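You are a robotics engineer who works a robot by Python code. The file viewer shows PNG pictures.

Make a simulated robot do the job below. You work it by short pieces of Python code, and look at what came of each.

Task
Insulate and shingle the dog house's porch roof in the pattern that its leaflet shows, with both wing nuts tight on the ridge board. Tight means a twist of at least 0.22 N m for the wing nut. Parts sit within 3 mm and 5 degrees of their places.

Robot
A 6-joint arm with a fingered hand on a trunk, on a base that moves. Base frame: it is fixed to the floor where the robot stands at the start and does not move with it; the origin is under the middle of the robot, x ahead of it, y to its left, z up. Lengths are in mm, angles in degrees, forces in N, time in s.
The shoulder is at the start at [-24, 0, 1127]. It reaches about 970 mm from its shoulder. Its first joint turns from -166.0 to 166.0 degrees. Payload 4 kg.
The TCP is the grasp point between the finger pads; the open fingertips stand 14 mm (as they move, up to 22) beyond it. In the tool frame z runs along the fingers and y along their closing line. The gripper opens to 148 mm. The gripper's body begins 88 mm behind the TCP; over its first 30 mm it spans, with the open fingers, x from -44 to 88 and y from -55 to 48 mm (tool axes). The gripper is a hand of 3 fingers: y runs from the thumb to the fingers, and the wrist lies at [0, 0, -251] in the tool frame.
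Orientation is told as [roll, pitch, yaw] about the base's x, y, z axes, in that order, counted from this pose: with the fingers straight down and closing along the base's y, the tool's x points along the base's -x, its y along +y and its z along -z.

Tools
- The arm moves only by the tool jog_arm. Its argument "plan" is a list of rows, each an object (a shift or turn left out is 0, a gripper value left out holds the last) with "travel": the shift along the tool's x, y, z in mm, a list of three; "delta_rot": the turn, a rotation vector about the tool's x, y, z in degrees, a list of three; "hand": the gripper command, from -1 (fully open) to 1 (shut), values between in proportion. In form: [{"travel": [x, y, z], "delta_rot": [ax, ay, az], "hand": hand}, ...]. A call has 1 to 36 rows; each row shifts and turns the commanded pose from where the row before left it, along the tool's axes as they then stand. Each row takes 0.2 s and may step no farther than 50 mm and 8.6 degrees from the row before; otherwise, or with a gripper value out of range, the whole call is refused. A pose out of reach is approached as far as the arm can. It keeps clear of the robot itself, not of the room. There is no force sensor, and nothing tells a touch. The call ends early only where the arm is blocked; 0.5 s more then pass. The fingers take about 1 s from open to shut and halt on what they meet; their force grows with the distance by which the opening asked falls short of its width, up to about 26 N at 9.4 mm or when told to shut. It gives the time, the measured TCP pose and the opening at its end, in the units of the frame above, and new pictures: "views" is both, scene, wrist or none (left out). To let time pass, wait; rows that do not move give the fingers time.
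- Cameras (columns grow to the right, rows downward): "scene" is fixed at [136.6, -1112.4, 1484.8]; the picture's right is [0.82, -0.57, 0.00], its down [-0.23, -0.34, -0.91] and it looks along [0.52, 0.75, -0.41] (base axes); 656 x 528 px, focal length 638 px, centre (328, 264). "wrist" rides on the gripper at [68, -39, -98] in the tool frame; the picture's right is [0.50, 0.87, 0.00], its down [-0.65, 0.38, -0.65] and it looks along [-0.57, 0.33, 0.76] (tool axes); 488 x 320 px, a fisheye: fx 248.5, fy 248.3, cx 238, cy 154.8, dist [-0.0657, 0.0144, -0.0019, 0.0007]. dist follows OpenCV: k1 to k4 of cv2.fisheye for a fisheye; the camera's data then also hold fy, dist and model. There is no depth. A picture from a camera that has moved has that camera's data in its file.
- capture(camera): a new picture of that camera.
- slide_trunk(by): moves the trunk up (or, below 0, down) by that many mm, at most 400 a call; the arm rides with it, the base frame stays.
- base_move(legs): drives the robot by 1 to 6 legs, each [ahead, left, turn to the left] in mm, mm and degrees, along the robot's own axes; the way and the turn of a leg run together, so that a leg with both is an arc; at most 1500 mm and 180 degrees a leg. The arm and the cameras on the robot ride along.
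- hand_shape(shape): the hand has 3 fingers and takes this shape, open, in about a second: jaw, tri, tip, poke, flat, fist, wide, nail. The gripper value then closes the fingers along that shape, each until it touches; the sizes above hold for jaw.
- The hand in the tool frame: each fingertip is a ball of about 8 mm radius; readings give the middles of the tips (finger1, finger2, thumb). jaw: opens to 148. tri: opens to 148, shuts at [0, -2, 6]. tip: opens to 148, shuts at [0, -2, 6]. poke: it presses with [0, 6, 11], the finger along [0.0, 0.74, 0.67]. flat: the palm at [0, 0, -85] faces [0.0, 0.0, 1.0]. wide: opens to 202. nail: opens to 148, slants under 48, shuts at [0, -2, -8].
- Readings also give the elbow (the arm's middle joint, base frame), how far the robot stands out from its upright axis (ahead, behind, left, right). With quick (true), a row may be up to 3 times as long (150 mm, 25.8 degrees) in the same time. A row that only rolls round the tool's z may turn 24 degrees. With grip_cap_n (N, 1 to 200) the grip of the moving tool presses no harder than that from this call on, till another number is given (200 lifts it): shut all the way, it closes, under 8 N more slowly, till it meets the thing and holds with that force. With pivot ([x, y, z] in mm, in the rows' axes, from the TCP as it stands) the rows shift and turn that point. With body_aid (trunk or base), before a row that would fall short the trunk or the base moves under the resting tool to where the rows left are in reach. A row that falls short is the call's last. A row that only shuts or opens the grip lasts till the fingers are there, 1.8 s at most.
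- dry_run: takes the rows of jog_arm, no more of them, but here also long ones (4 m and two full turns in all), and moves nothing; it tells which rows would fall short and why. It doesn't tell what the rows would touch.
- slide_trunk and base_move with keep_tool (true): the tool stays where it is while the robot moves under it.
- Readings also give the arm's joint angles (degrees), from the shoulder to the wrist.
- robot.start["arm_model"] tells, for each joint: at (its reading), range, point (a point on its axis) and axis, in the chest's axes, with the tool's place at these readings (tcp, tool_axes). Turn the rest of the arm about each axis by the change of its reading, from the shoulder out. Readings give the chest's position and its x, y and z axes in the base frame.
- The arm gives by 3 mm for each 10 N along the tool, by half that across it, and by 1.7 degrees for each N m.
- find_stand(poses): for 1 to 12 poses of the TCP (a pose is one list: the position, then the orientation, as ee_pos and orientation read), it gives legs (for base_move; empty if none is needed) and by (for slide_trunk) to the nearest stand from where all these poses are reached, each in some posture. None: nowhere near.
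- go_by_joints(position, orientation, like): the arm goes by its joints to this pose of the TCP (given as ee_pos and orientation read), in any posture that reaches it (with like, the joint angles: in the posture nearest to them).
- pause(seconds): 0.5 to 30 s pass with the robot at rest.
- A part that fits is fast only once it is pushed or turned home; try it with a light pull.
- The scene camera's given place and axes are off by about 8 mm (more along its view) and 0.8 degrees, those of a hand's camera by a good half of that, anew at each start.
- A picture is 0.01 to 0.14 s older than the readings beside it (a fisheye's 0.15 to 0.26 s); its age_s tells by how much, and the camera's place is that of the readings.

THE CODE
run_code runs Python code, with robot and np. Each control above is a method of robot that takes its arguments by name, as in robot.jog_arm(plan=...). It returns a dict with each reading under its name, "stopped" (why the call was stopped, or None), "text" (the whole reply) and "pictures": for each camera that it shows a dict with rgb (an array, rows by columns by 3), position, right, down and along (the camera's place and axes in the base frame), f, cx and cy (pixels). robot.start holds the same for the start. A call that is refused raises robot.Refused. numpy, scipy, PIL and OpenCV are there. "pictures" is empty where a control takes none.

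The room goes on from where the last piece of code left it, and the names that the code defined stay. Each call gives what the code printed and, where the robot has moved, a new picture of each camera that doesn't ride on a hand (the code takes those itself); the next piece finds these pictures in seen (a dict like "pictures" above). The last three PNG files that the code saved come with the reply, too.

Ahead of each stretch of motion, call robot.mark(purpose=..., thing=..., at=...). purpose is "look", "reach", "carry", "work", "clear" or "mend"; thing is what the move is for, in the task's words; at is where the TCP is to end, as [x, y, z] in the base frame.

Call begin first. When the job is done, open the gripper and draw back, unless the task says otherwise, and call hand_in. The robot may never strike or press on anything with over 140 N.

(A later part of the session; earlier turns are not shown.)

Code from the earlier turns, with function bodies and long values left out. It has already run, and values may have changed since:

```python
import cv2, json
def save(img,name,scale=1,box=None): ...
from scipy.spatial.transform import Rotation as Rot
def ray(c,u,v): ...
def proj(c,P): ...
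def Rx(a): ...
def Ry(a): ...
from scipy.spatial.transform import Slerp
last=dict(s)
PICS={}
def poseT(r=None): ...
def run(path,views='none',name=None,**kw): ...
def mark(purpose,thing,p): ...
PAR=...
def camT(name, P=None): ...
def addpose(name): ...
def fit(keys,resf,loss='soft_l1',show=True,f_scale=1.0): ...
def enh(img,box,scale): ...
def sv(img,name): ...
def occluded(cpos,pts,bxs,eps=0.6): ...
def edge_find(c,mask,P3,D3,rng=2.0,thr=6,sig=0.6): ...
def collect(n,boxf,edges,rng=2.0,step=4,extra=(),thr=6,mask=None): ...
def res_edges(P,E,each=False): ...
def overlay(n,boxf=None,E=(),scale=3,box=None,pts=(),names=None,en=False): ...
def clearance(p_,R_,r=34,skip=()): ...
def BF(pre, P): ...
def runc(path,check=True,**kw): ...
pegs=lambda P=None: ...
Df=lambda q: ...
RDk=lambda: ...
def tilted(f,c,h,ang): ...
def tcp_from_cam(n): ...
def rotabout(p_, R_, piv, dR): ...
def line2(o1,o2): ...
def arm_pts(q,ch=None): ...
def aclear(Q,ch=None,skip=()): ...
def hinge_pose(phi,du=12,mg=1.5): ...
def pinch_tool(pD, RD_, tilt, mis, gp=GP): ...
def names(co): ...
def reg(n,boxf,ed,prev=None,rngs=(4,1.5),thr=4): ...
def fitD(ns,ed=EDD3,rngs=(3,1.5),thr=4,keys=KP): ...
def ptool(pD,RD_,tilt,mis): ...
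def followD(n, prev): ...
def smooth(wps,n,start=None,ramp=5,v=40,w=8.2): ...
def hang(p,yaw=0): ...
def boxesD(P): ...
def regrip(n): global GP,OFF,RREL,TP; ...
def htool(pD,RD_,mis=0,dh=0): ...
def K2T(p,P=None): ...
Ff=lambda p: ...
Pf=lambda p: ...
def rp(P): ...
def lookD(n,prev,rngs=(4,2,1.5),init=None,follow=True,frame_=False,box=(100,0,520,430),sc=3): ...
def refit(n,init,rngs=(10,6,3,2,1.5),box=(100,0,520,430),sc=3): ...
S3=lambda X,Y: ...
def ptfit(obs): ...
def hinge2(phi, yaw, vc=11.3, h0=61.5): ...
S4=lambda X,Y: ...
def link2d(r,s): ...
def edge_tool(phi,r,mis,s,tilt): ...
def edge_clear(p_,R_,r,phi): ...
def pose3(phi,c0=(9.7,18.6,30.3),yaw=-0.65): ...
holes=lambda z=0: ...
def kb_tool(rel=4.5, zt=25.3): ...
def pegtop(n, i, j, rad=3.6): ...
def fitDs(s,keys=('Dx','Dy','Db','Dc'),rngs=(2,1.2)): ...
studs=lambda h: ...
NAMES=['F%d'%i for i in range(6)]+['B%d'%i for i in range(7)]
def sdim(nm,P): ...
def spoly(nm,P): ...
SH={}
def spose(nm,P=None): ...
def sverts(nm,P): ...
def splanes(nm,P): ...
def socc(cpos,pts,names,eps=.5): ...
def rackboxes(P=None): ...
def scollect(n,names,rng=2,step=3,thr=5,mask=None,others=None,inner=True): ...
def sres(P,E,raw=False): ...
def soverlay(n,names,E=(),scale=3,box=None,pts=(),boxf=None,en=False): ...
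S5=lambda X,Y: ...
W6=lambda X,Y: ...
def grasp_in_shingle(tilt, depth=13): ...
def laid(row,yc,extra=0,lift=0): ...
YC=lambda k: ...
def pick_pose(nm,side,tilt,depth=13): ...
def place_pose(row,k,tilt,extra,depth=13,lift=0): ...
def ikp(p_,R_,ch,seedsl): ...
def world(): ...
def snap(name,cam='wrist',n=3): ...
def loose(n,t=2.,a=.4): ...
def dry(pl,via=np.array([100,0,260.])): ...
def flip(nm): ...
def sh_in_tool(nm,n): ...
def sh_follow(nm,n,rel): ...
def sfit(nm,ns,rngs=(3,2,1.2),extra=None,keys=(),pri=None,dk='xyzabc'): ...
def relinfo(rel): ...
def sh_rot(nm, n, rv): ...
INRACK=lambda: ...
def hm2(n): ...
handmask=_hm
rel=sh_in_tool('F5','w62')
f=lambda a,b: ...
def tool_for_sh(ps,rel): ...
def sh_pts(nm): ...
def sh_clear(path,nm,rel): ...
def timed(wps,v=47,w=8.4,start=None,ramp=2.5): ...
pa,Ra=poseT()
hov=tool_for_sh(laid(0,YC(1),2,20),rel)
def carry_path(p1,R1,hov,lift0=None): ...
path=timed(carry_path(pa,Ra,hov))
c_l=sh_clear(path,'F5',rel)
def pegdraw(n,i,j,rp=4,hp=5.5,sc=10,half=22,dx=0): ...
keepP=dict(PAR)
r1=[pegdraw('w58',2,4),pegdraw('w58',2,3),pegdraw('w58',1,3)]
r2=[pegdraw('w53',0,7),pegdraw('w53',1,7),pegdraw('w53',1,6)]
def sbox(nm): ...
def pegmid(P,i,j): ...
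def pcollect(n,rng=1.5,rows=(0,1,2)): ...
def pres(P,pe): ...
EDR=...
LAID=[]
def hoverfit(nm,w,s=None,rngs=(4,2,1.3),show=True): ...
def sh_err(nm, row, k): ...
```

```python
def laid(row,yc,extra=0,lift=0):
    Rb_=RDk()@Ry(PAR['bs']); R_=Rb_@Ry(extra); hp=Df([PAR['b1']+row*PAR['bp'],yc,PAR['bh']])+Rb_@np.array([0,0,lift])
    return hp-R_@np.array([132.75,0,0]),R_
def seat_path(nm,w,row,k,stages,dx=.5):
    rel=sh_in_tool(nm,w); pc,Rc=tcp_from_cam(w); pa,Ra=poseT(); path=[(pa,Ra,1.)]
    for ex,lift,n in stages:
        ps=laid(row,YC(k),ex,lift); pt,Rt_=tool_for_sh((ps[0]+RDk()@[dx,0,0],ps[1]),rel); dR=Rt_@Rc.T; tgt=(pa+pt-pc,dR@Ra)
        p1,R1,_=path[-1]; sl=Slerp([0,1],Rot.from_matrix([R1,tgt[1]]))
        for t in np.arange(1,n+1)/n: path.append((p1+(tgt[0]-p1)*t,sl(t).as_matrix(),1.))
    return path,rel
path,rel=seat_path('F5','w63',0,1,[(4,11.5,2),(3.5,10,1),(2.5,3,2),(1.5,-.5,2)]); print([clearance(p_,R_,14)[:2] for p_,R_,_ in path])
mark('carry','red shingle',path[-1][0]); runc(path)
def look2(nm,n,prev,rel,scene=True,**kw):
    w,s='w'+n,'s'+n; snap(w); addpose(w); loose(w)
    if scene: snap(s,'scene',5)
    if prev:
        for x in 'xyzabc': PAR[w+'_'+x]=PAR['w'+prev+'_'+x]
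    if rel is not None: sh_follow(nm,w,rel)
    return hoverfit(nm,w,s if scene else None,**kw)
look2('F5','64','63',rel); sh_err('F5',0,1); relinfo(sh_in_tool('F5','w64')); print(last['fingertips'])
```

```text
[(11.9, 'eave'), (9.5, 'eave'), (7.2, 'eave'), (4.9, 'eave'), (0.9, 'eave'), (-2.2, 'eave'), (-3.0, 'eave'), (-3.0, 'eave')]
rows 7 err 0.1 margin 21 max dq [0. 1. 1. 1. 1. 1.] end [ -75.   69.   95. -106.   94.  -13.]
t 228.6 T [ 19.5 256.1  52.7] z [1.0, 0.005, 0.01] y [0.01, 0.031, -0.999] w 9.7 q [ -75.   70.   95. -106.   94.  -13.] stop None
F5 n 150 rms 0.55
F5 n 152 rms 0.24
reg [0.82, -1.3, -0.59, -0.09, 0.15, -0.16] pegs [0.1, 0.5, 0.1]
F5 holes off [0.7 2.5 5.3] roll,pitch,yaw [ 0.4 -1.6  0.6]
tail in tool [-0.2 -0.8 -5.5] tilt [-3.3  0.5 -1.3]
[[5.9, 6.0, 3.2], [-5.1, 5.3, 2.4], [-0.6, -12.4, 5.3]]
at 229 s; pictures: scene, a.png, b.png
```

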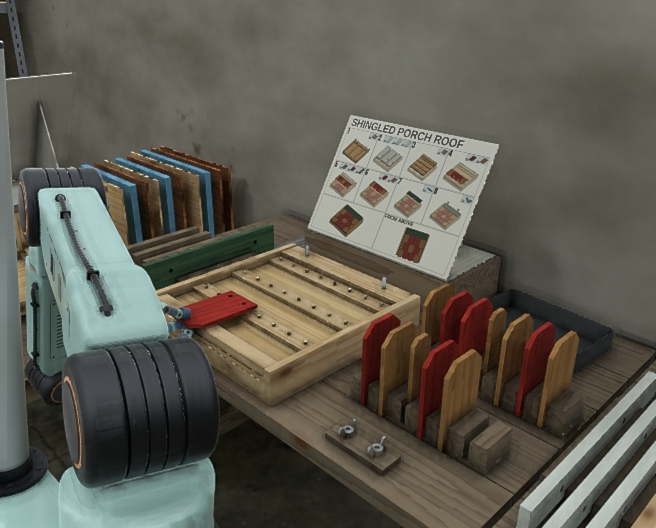

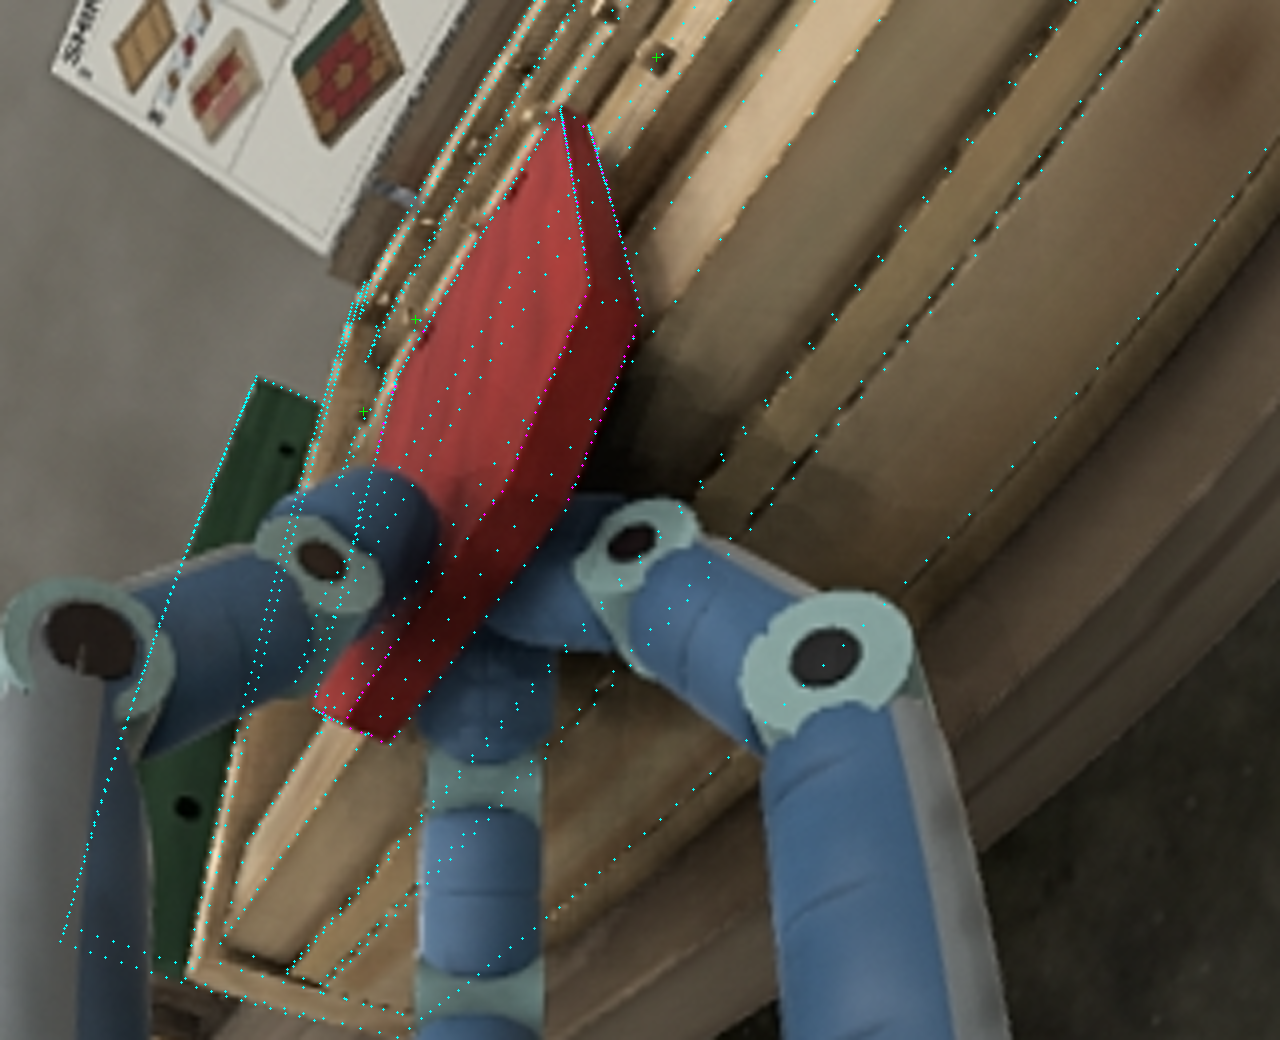

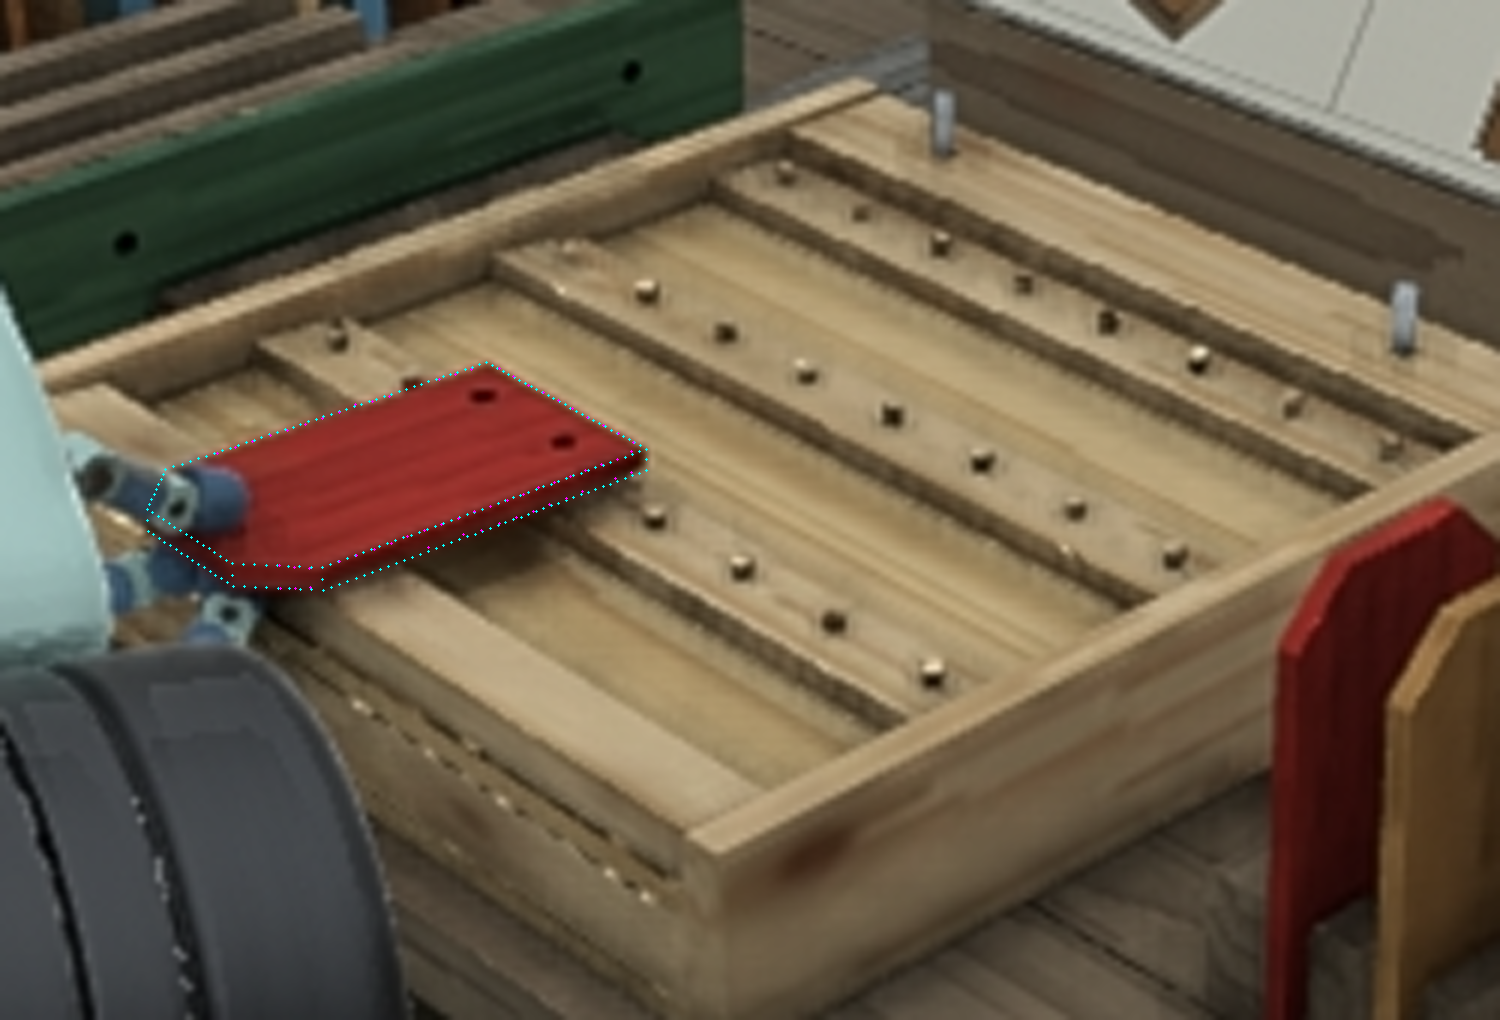

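```python
pa,Ra=poseT(); d=RDk()@np.array([-.6,-2.8,0]); rel=sh_in_tool('F5','w64')
mark('work','red shingle',pa+d); run([(pa,Ra,1.),(pa+d*.5,Ra,1.),(pa+d,Ra,1.)])
snap('w65'); snap('s65','scene',5); addpose('w65'); loose('w65')
for x in 'xyzabc': PAR['w65_'+x]=PAR['w64_'+x]
sh_follow('F5','w65',rel); hoverfit('F5','w65','s65',rngs=(5,3,2,1.3)); sh_err('F5',0,1); relinfo(sh_in_tool('F5','w65')); print(last['fingertips'])
```

```text
t 229.8 T [ 19.1 254.3  53.1] z [1.0, 0.007, 0.01] y [0.01, 0.031, -0.999] w 9.7 q [ -75.   70.   95. -106.   94.  -13.] stop None
F5 n 182 rms 0.72
F5 n 181 rms 0.55
reg [0.24, -0.98, -0.72, -0.02, 0.15, 0.01] pegs [-0.0, -0.4]
F5 holes off [-0.3  0.3  6.8] roll,pitch,yaw [ 1.5 -2.5  1.2]
tail in tool [ 1.  -1.2 -6.6] tilt [-2.3  0.  -0.2]
[[5.9, 6.0, 3.2], [-5.1, 5.3, 2.4], [-0.6, -12.4, 5.3]]
at 230 s; pictures: scene, a.png, b.png
```

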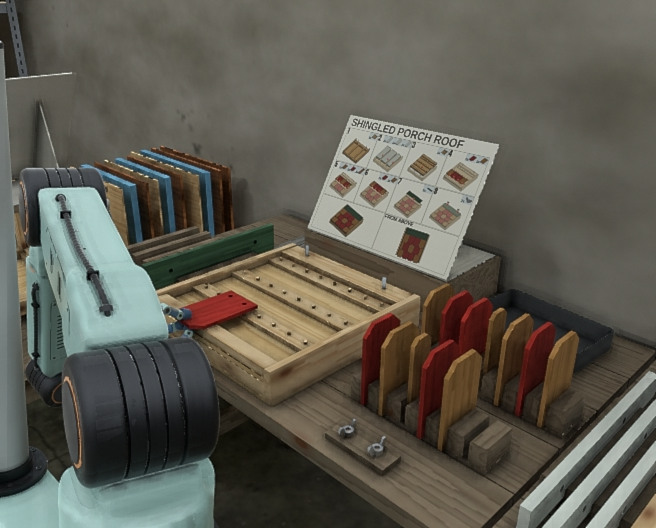

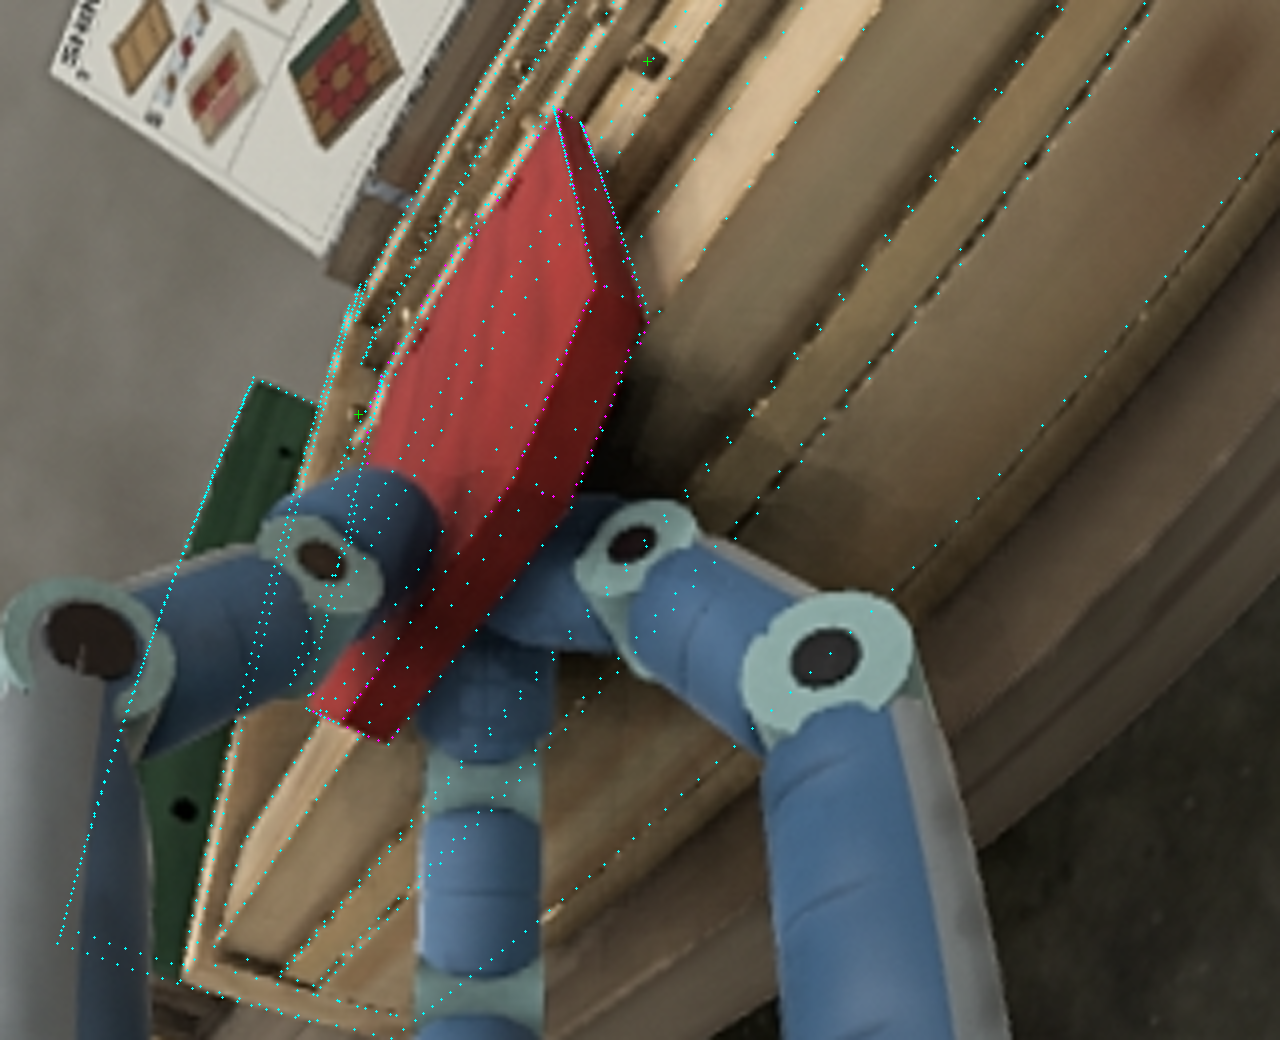

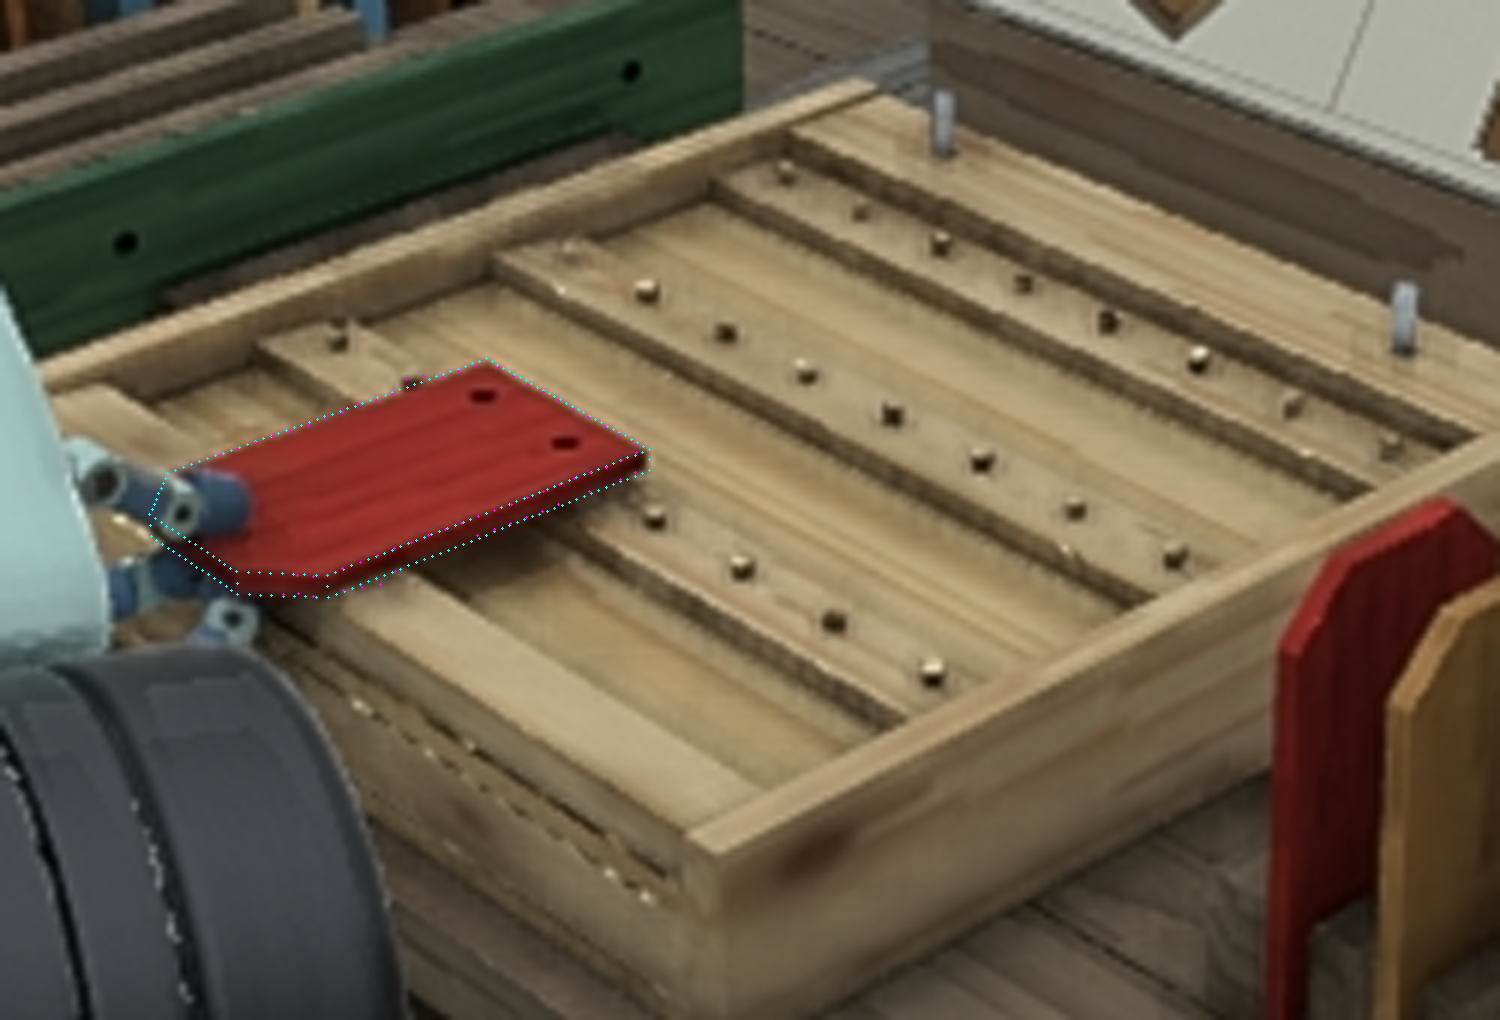

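```python
def pegpt(i,j,z): return Df([PAR['b1']+i*PAR['bp'],PAR['DW']/2+(j-3.5)*PAR['pp'],PAR['bh']])+RDk()@Ry(PAR['bs'])@np.array([0,0,z])
bx_=(200,280,320,350)
sv(np.vstack([overlay('s59',None,scale=11,box=bx_,pts=[pegpt(0,j,z) for j in range(8) for z in(0,7)],en=True),overlay('s65',None,scale=11,box=bx_,pts=[pegpt(0,j,z) for j in(4,5) for z in(15,)]+[pegpt(0,j,7) for j in(0,1,2,3,7)],en=True)]),'a.png')
def blob(n,uv,r=4):
    im=PICS[n]['rgb'].astype(float).sum(2); x0,y0=np.round(uv).astype(int)
    for _ in range(3):
        P_=im[y0-r+1:y0+r,x0-r:x0+r+1]; w=np.clip(np.percentile(P_,60)*.93-P_,0,None); yy,xx=np.mgrid[y0-r+1:y0+r,x0-r:x0+r+1]; c=np.array([(w*xx).sum(),(w*yy).sum()])/w.sum(); x0,y0=np.round(c).astype(int)
    return c
def holes_scene(n,row,js,z):
    out=[]
    for j in js:
        c=camT(n); uv=blob(n,proj(c,pegpt(row,j,z))[0],3); o_,d_=ray(c,*uv); Rb_=RDk()@Ry(PAR['bs']); q=pegpt(row,j,z); t=((q-o_)@Rb_[:,2])/(d_@Rb_[:,2]); out.append((Rb_.T@(o_+d_*t-q))[:2].round(1))
    return out
for z in(13,14,15): print(z,holes_scene('s64',0,(4,5),z),holes_scene('s65',0,(4,5),z))
```

```text
13 [array([0.5, 3. ]), array([1. , 3.8])] [array([0.4, 1.6]), array([1. , 3.8])]
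14 [array([-0.8,  1.3]), array([-0.3,  2. ])] [array([-0.9, -0.1]), array([-0.3,  2. ])]
15 [array([-2.2, -0.4]), array([-1.6,  0.3])] [array([-2.3, -1.8]), array([-1.6,  0.2])]
at 230 s; pictures: a.png
```

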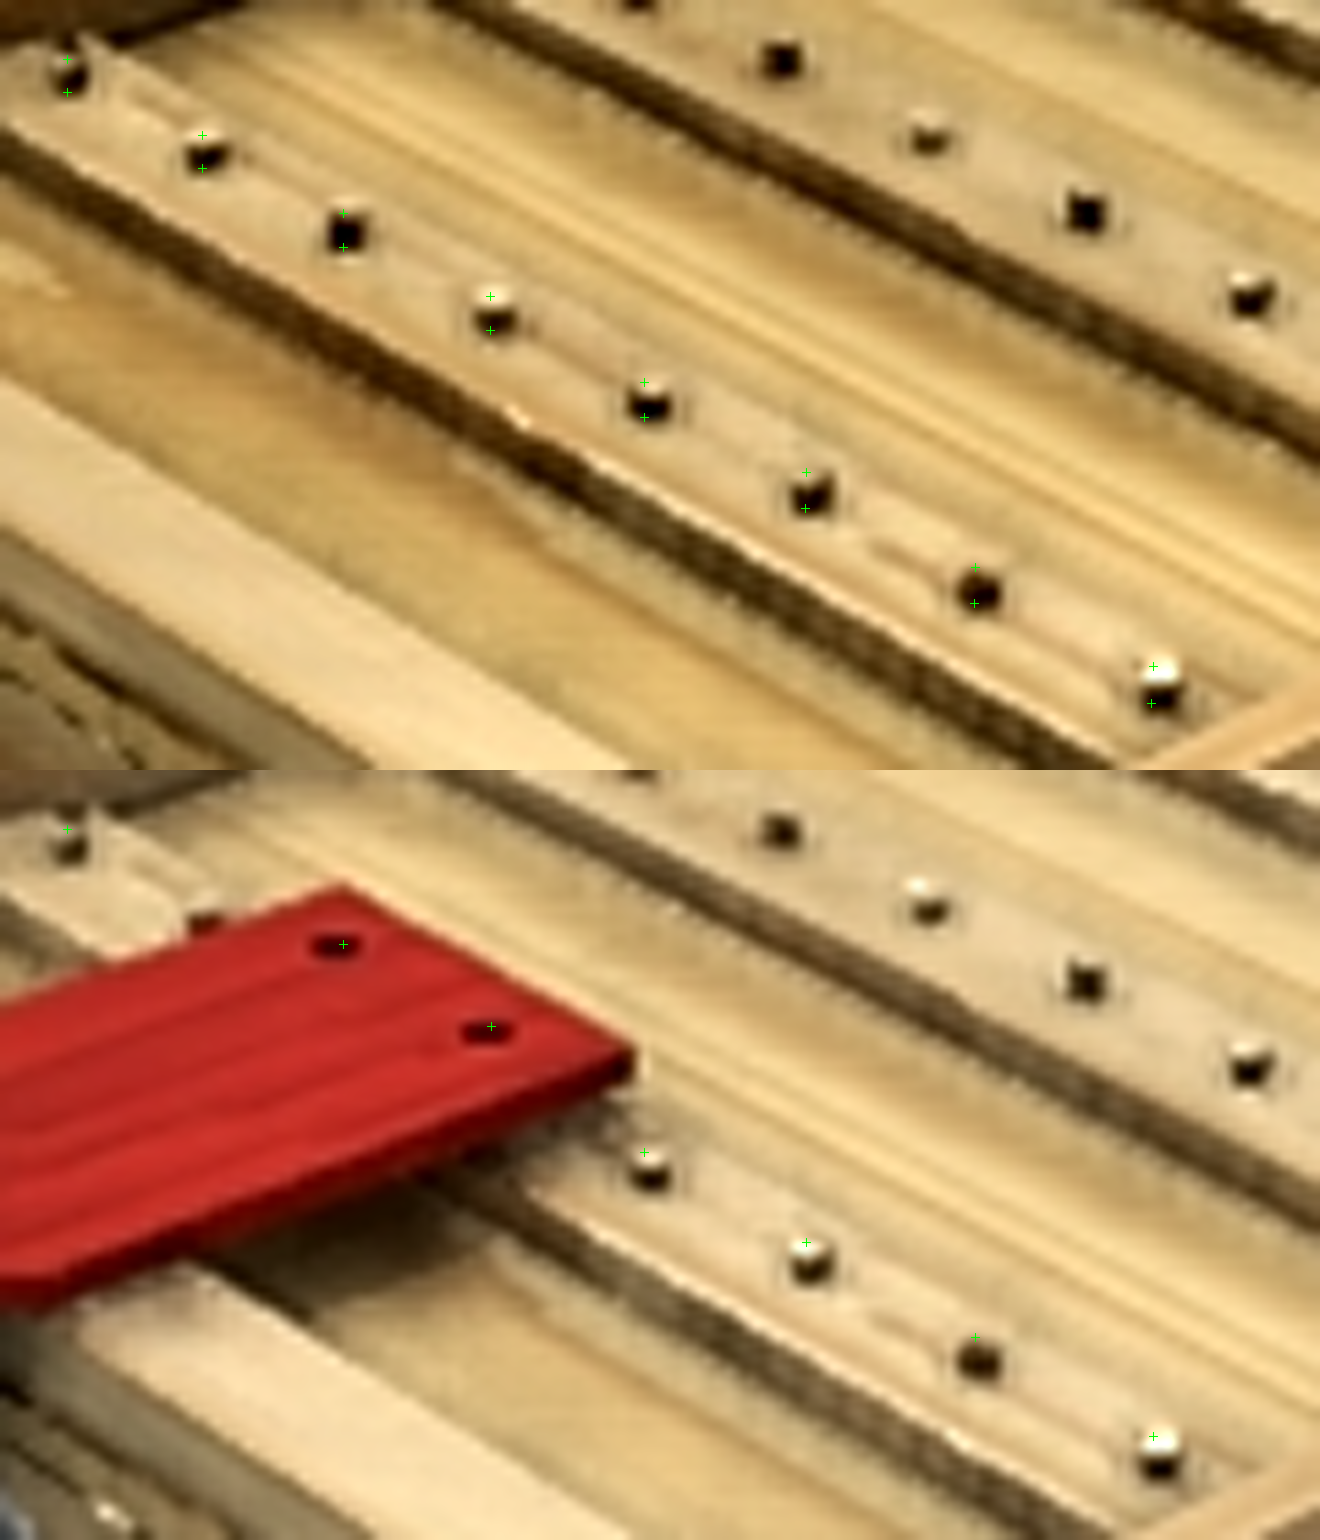

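```python
pa,Ra=poseT(); rel=sh_in_tool('F5','w65')
p1,R1=rotabout(pa,Ra,[0,-4,4],Rx(-5)); p1=p1+[0,0,5]; d=RDk()@np.array([2.8,.5,0]); sl=Slerp([0,1],Rot.from_matrix([Ra,R1])); print(R1[:,2])
mark('work','red shingle',p1+d); run([(pa,Ra,1.),((pa+p1)/2,sl(.5).as_matrix(),1.),(p1,R1,1.),(p1+d*.5,R1,1.),(p1+d,R1,1.)])
snap('w66'); snap('s66','scene',5); addpose('w66'); loose('w66')
for x in 'xyzabc': PAR['w66_'+x]=PAR['w65_'+x]
SH['F5']=laid(0,YC(1),2,2); sv(soverlay('w66',['F5'],scale=4,box=(120,0,440,260)),'c.png')
sv(overlay('s66',None,scale=11,box=(170,280,290,350),pts=[pegpt(0,j,z) for j in(4,5) for z in(8,15)],en=True),'b.png')
```

```text
[ 1.   0.  -0.1]
t 231.3 T [ 21.6 253.3  59. ] z [0.997, 0.008, -0.078] y [-0.079, 0.029, -0.996] w 9.7 q [ -76.   65.   98. -105.   89.  -14.] stop None
at 232 s; pictures: scene, c.png, b.png
```

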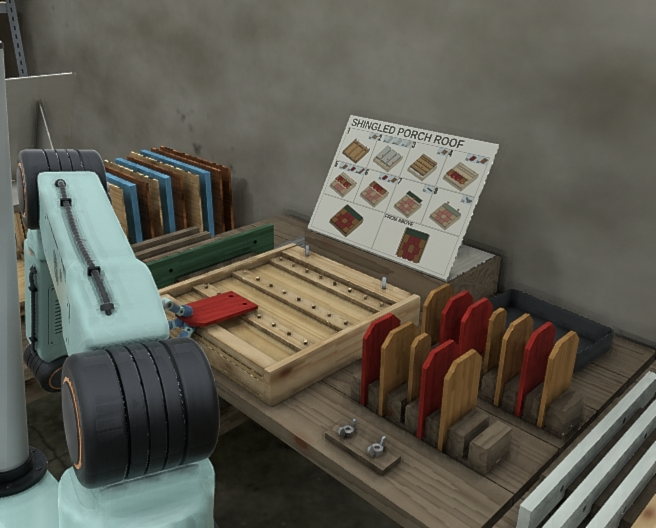

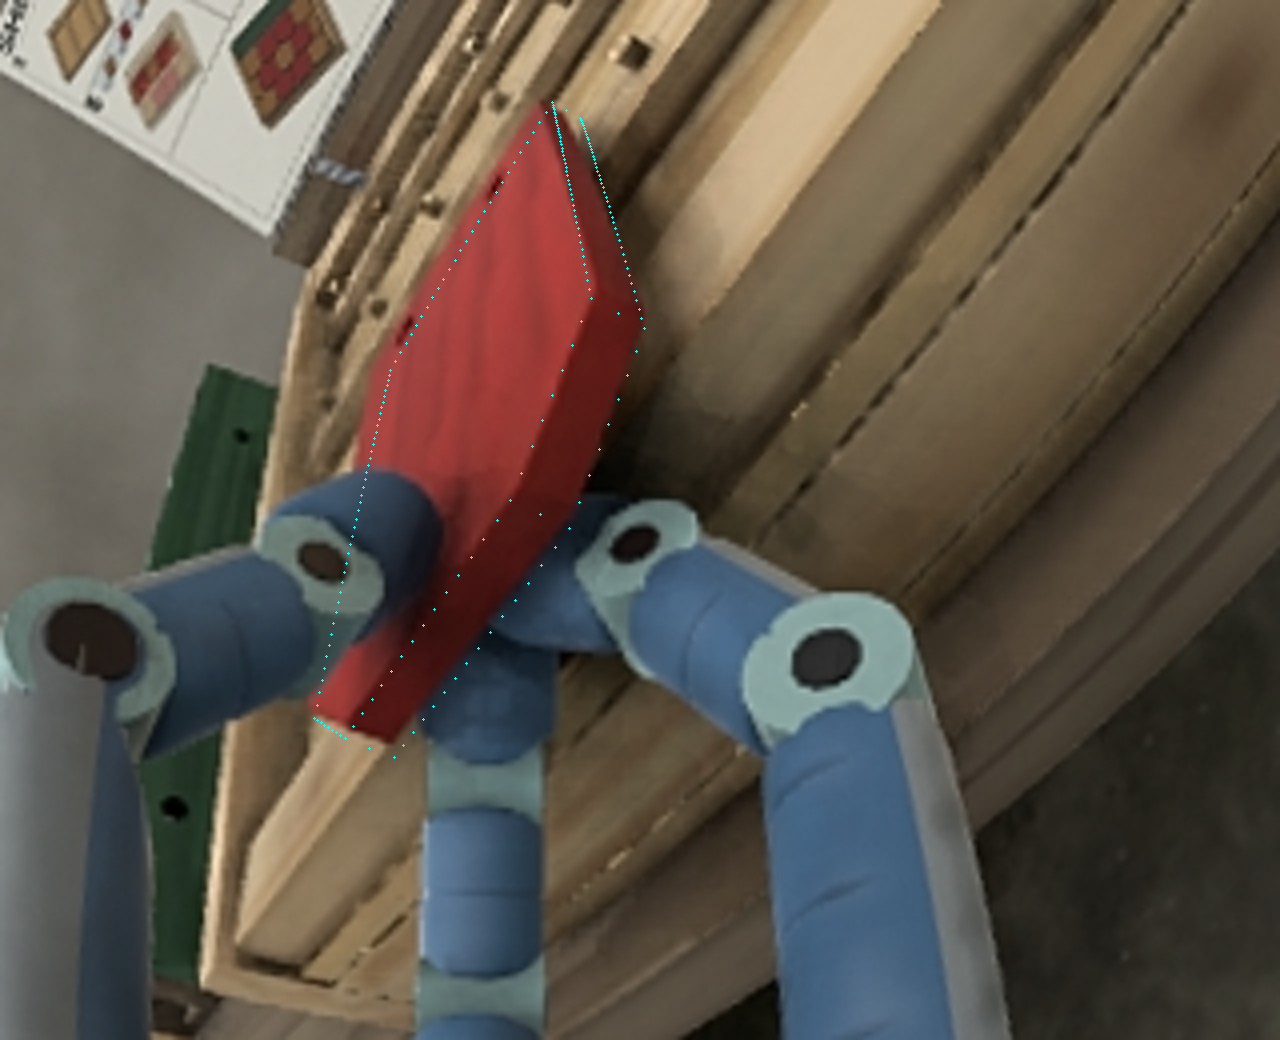

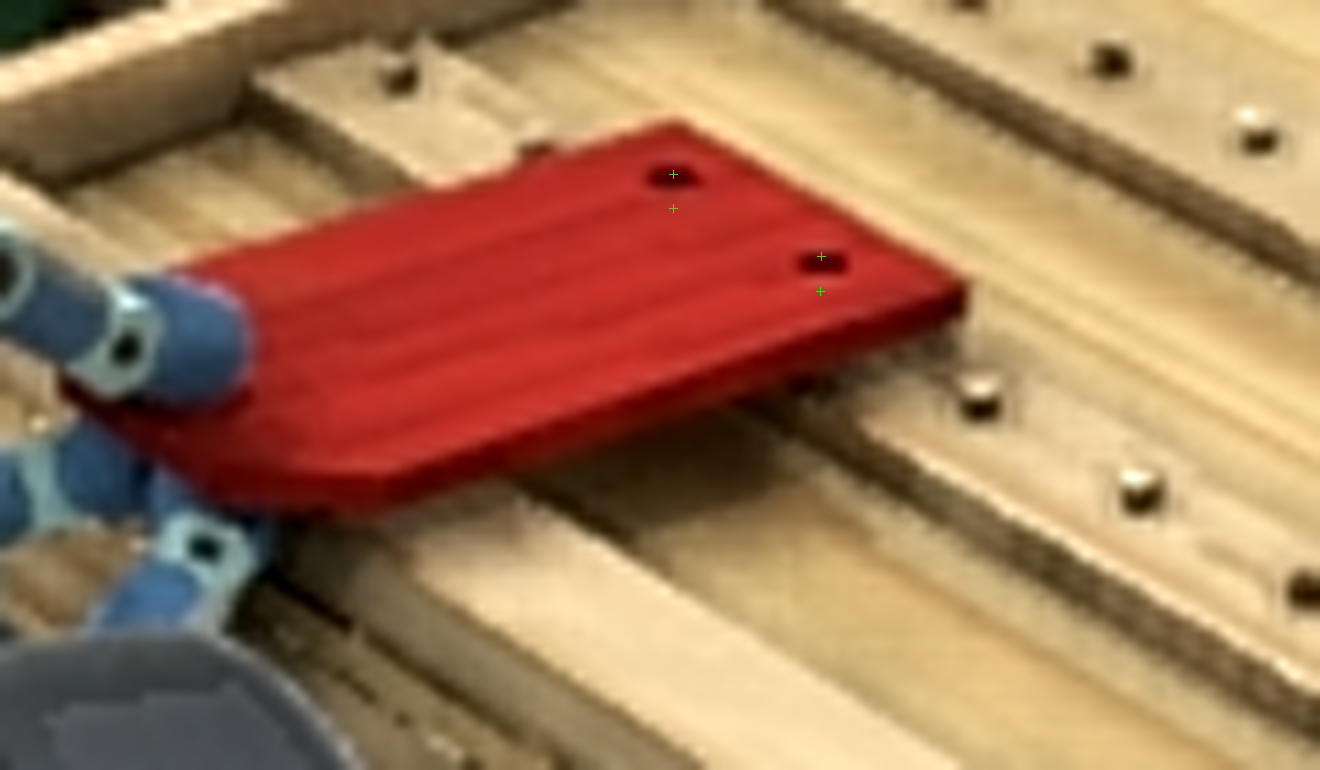

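```python
import inspect
SH['F5']=laid(0,YC(1),0,6.5)
print([k for k in PAR if k.startswith('w66')], [round(PAR[k],2) for k in PAR if k.startswith('w66')])
E=hoverfit('F5','w66','s66',rngs=(4,3,2,1.3)); sh_err('F5',0,1); relinfo(sh_in_tool('F5','w66'))
save(PICS['w66']['rgb'],'c.png',3)
```

```text
['w66_x', 'w66_y', 'w66_z', 'w66_a', 'w66_b', 'w66_c'] [0.24, -0.98, -0.72, -0.02, 0.15, 0.01]
F5 n 174 rms 0.67
F5 n 178 rms 0.51
reg [-0.53, -2.36, -0.6, -0.03, 0.06, 0.02] pegs [-0.8, -0.5, 0.1, -0.1]
F5 holes off [-0.9 -2.2  8.5] roll,pitch,yaw [ 1.3 -0.4  0.7]
tail in tool [ 1.3 -0.6 -7. ] tilt [ 0.6  0.5 -0.2]
at 232 s; pictures: a.png, b.png, c.png
```

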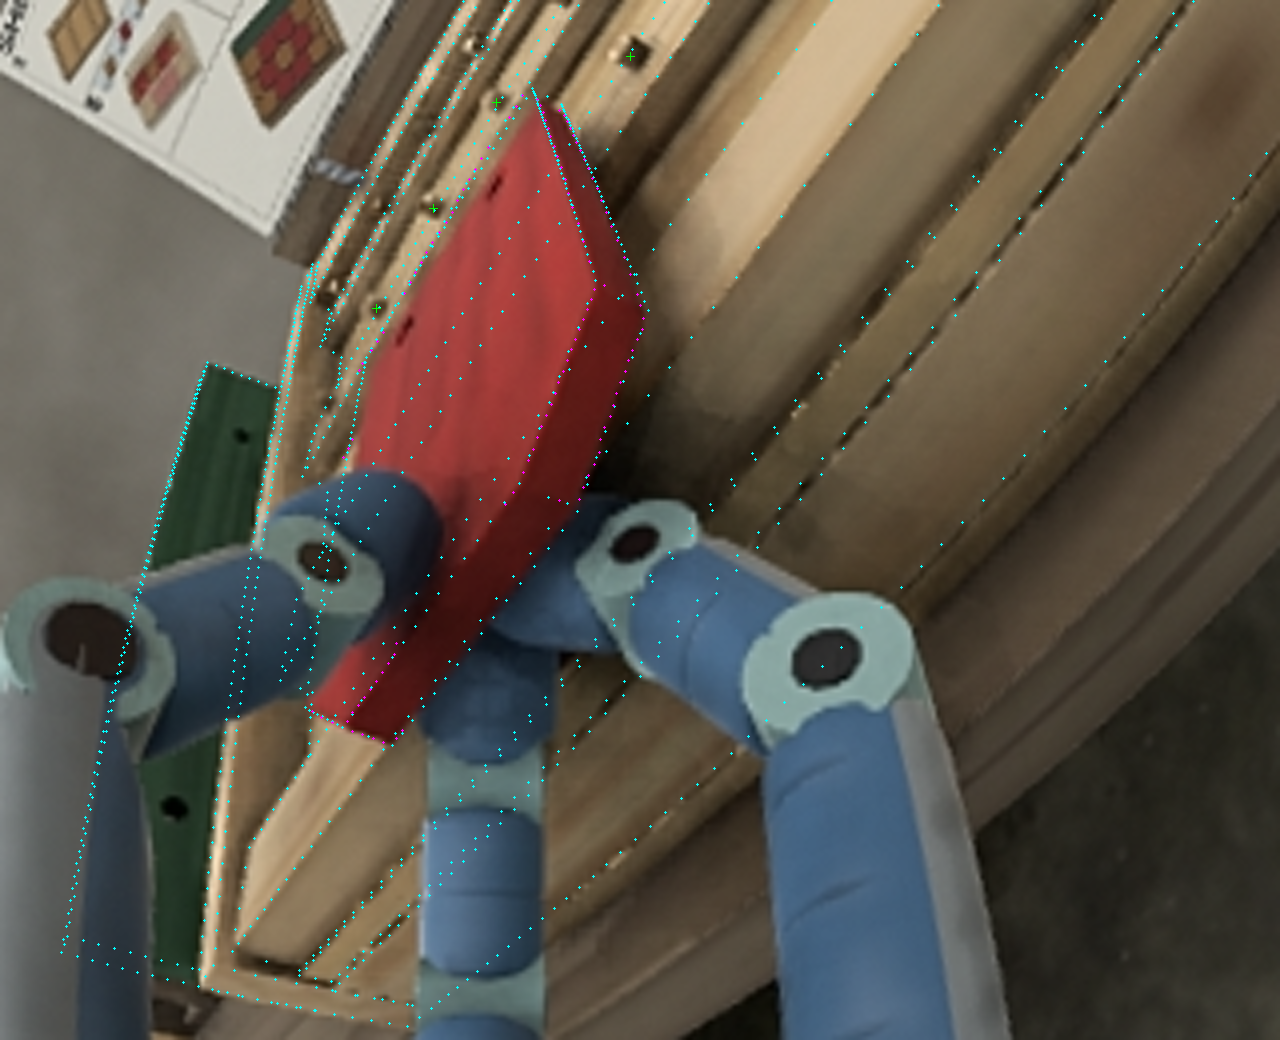

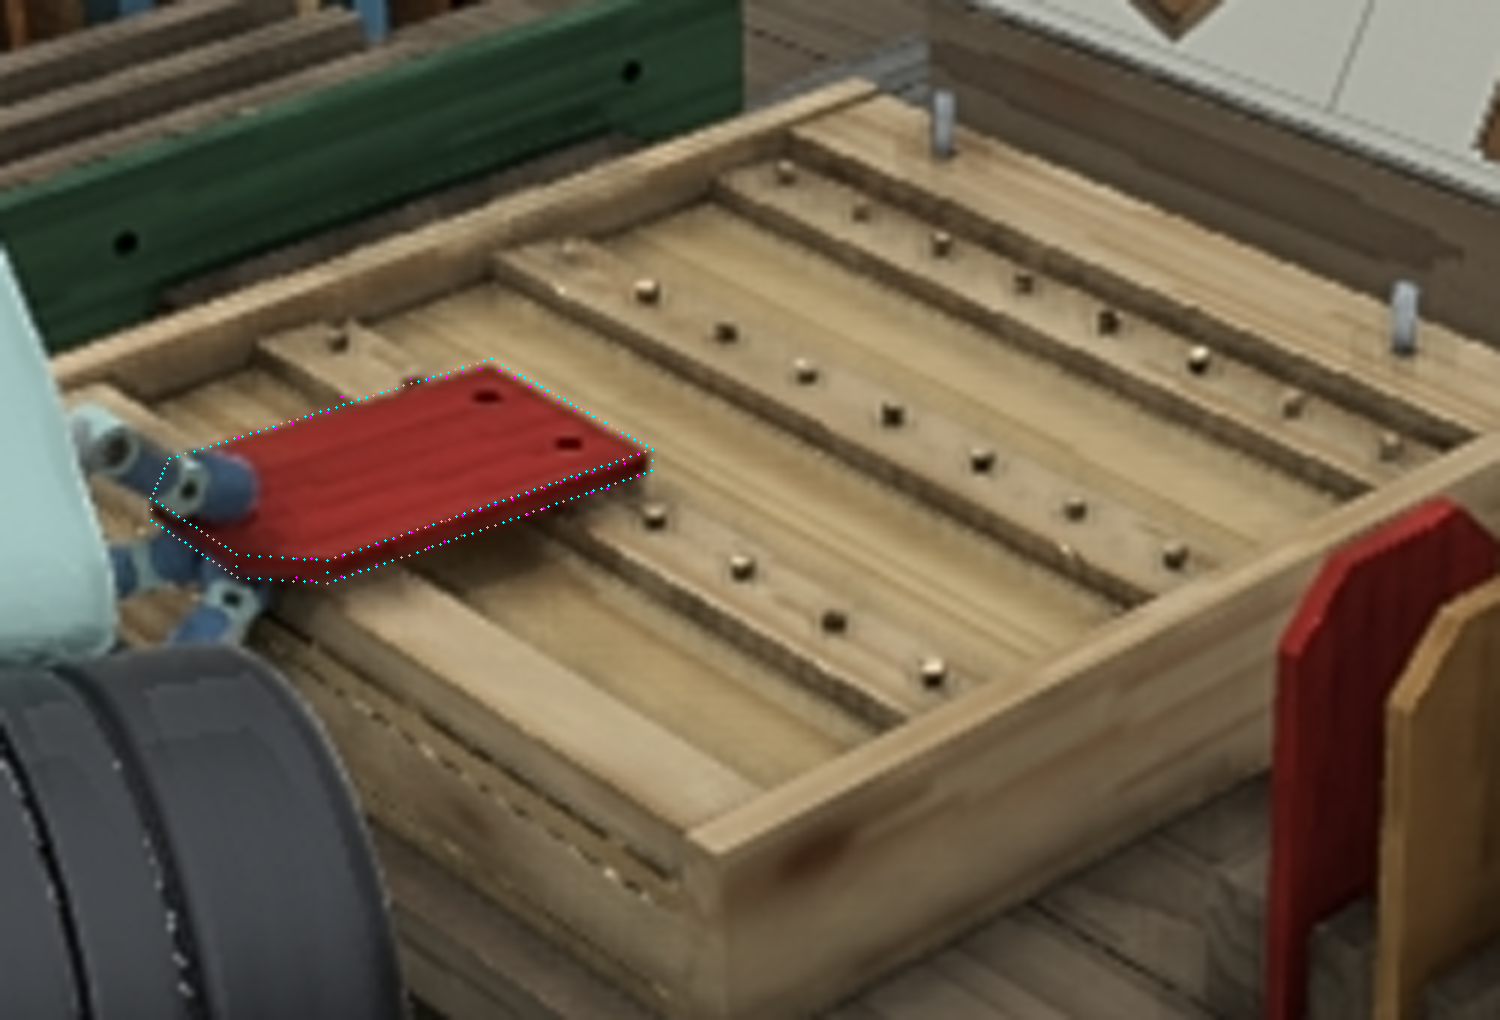

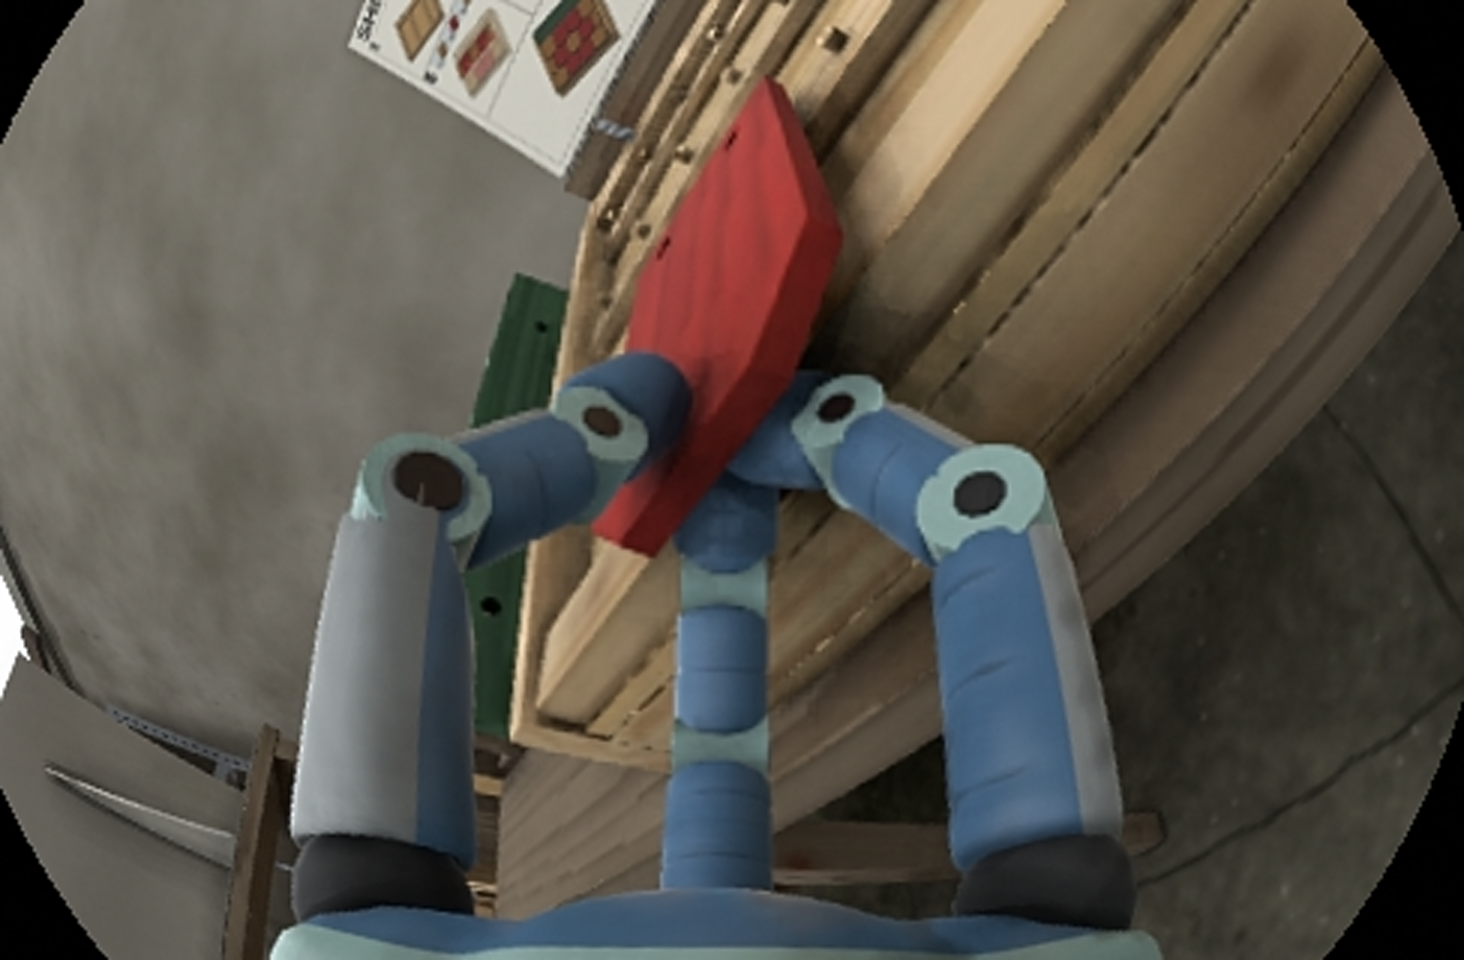

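```python
snap('w67','wrist',12); addpose('w67'); loose('w67'); snap('s67','scene',16)
for x_ in 'xyzabc': PAR['w67_'+x_]=PAR['w66_'+x_]
sv(enh(PICS['w67']['rgb'],(190,0,310,110),10),'a.png')
sv(enh(PICS['s67']['rgb'],(195,265,315,355),11),'b.png')
print(PICS['w67']['rgb'].dtype)
```

```text
uint8
at 232 s; pictures: a.png, b.png
```

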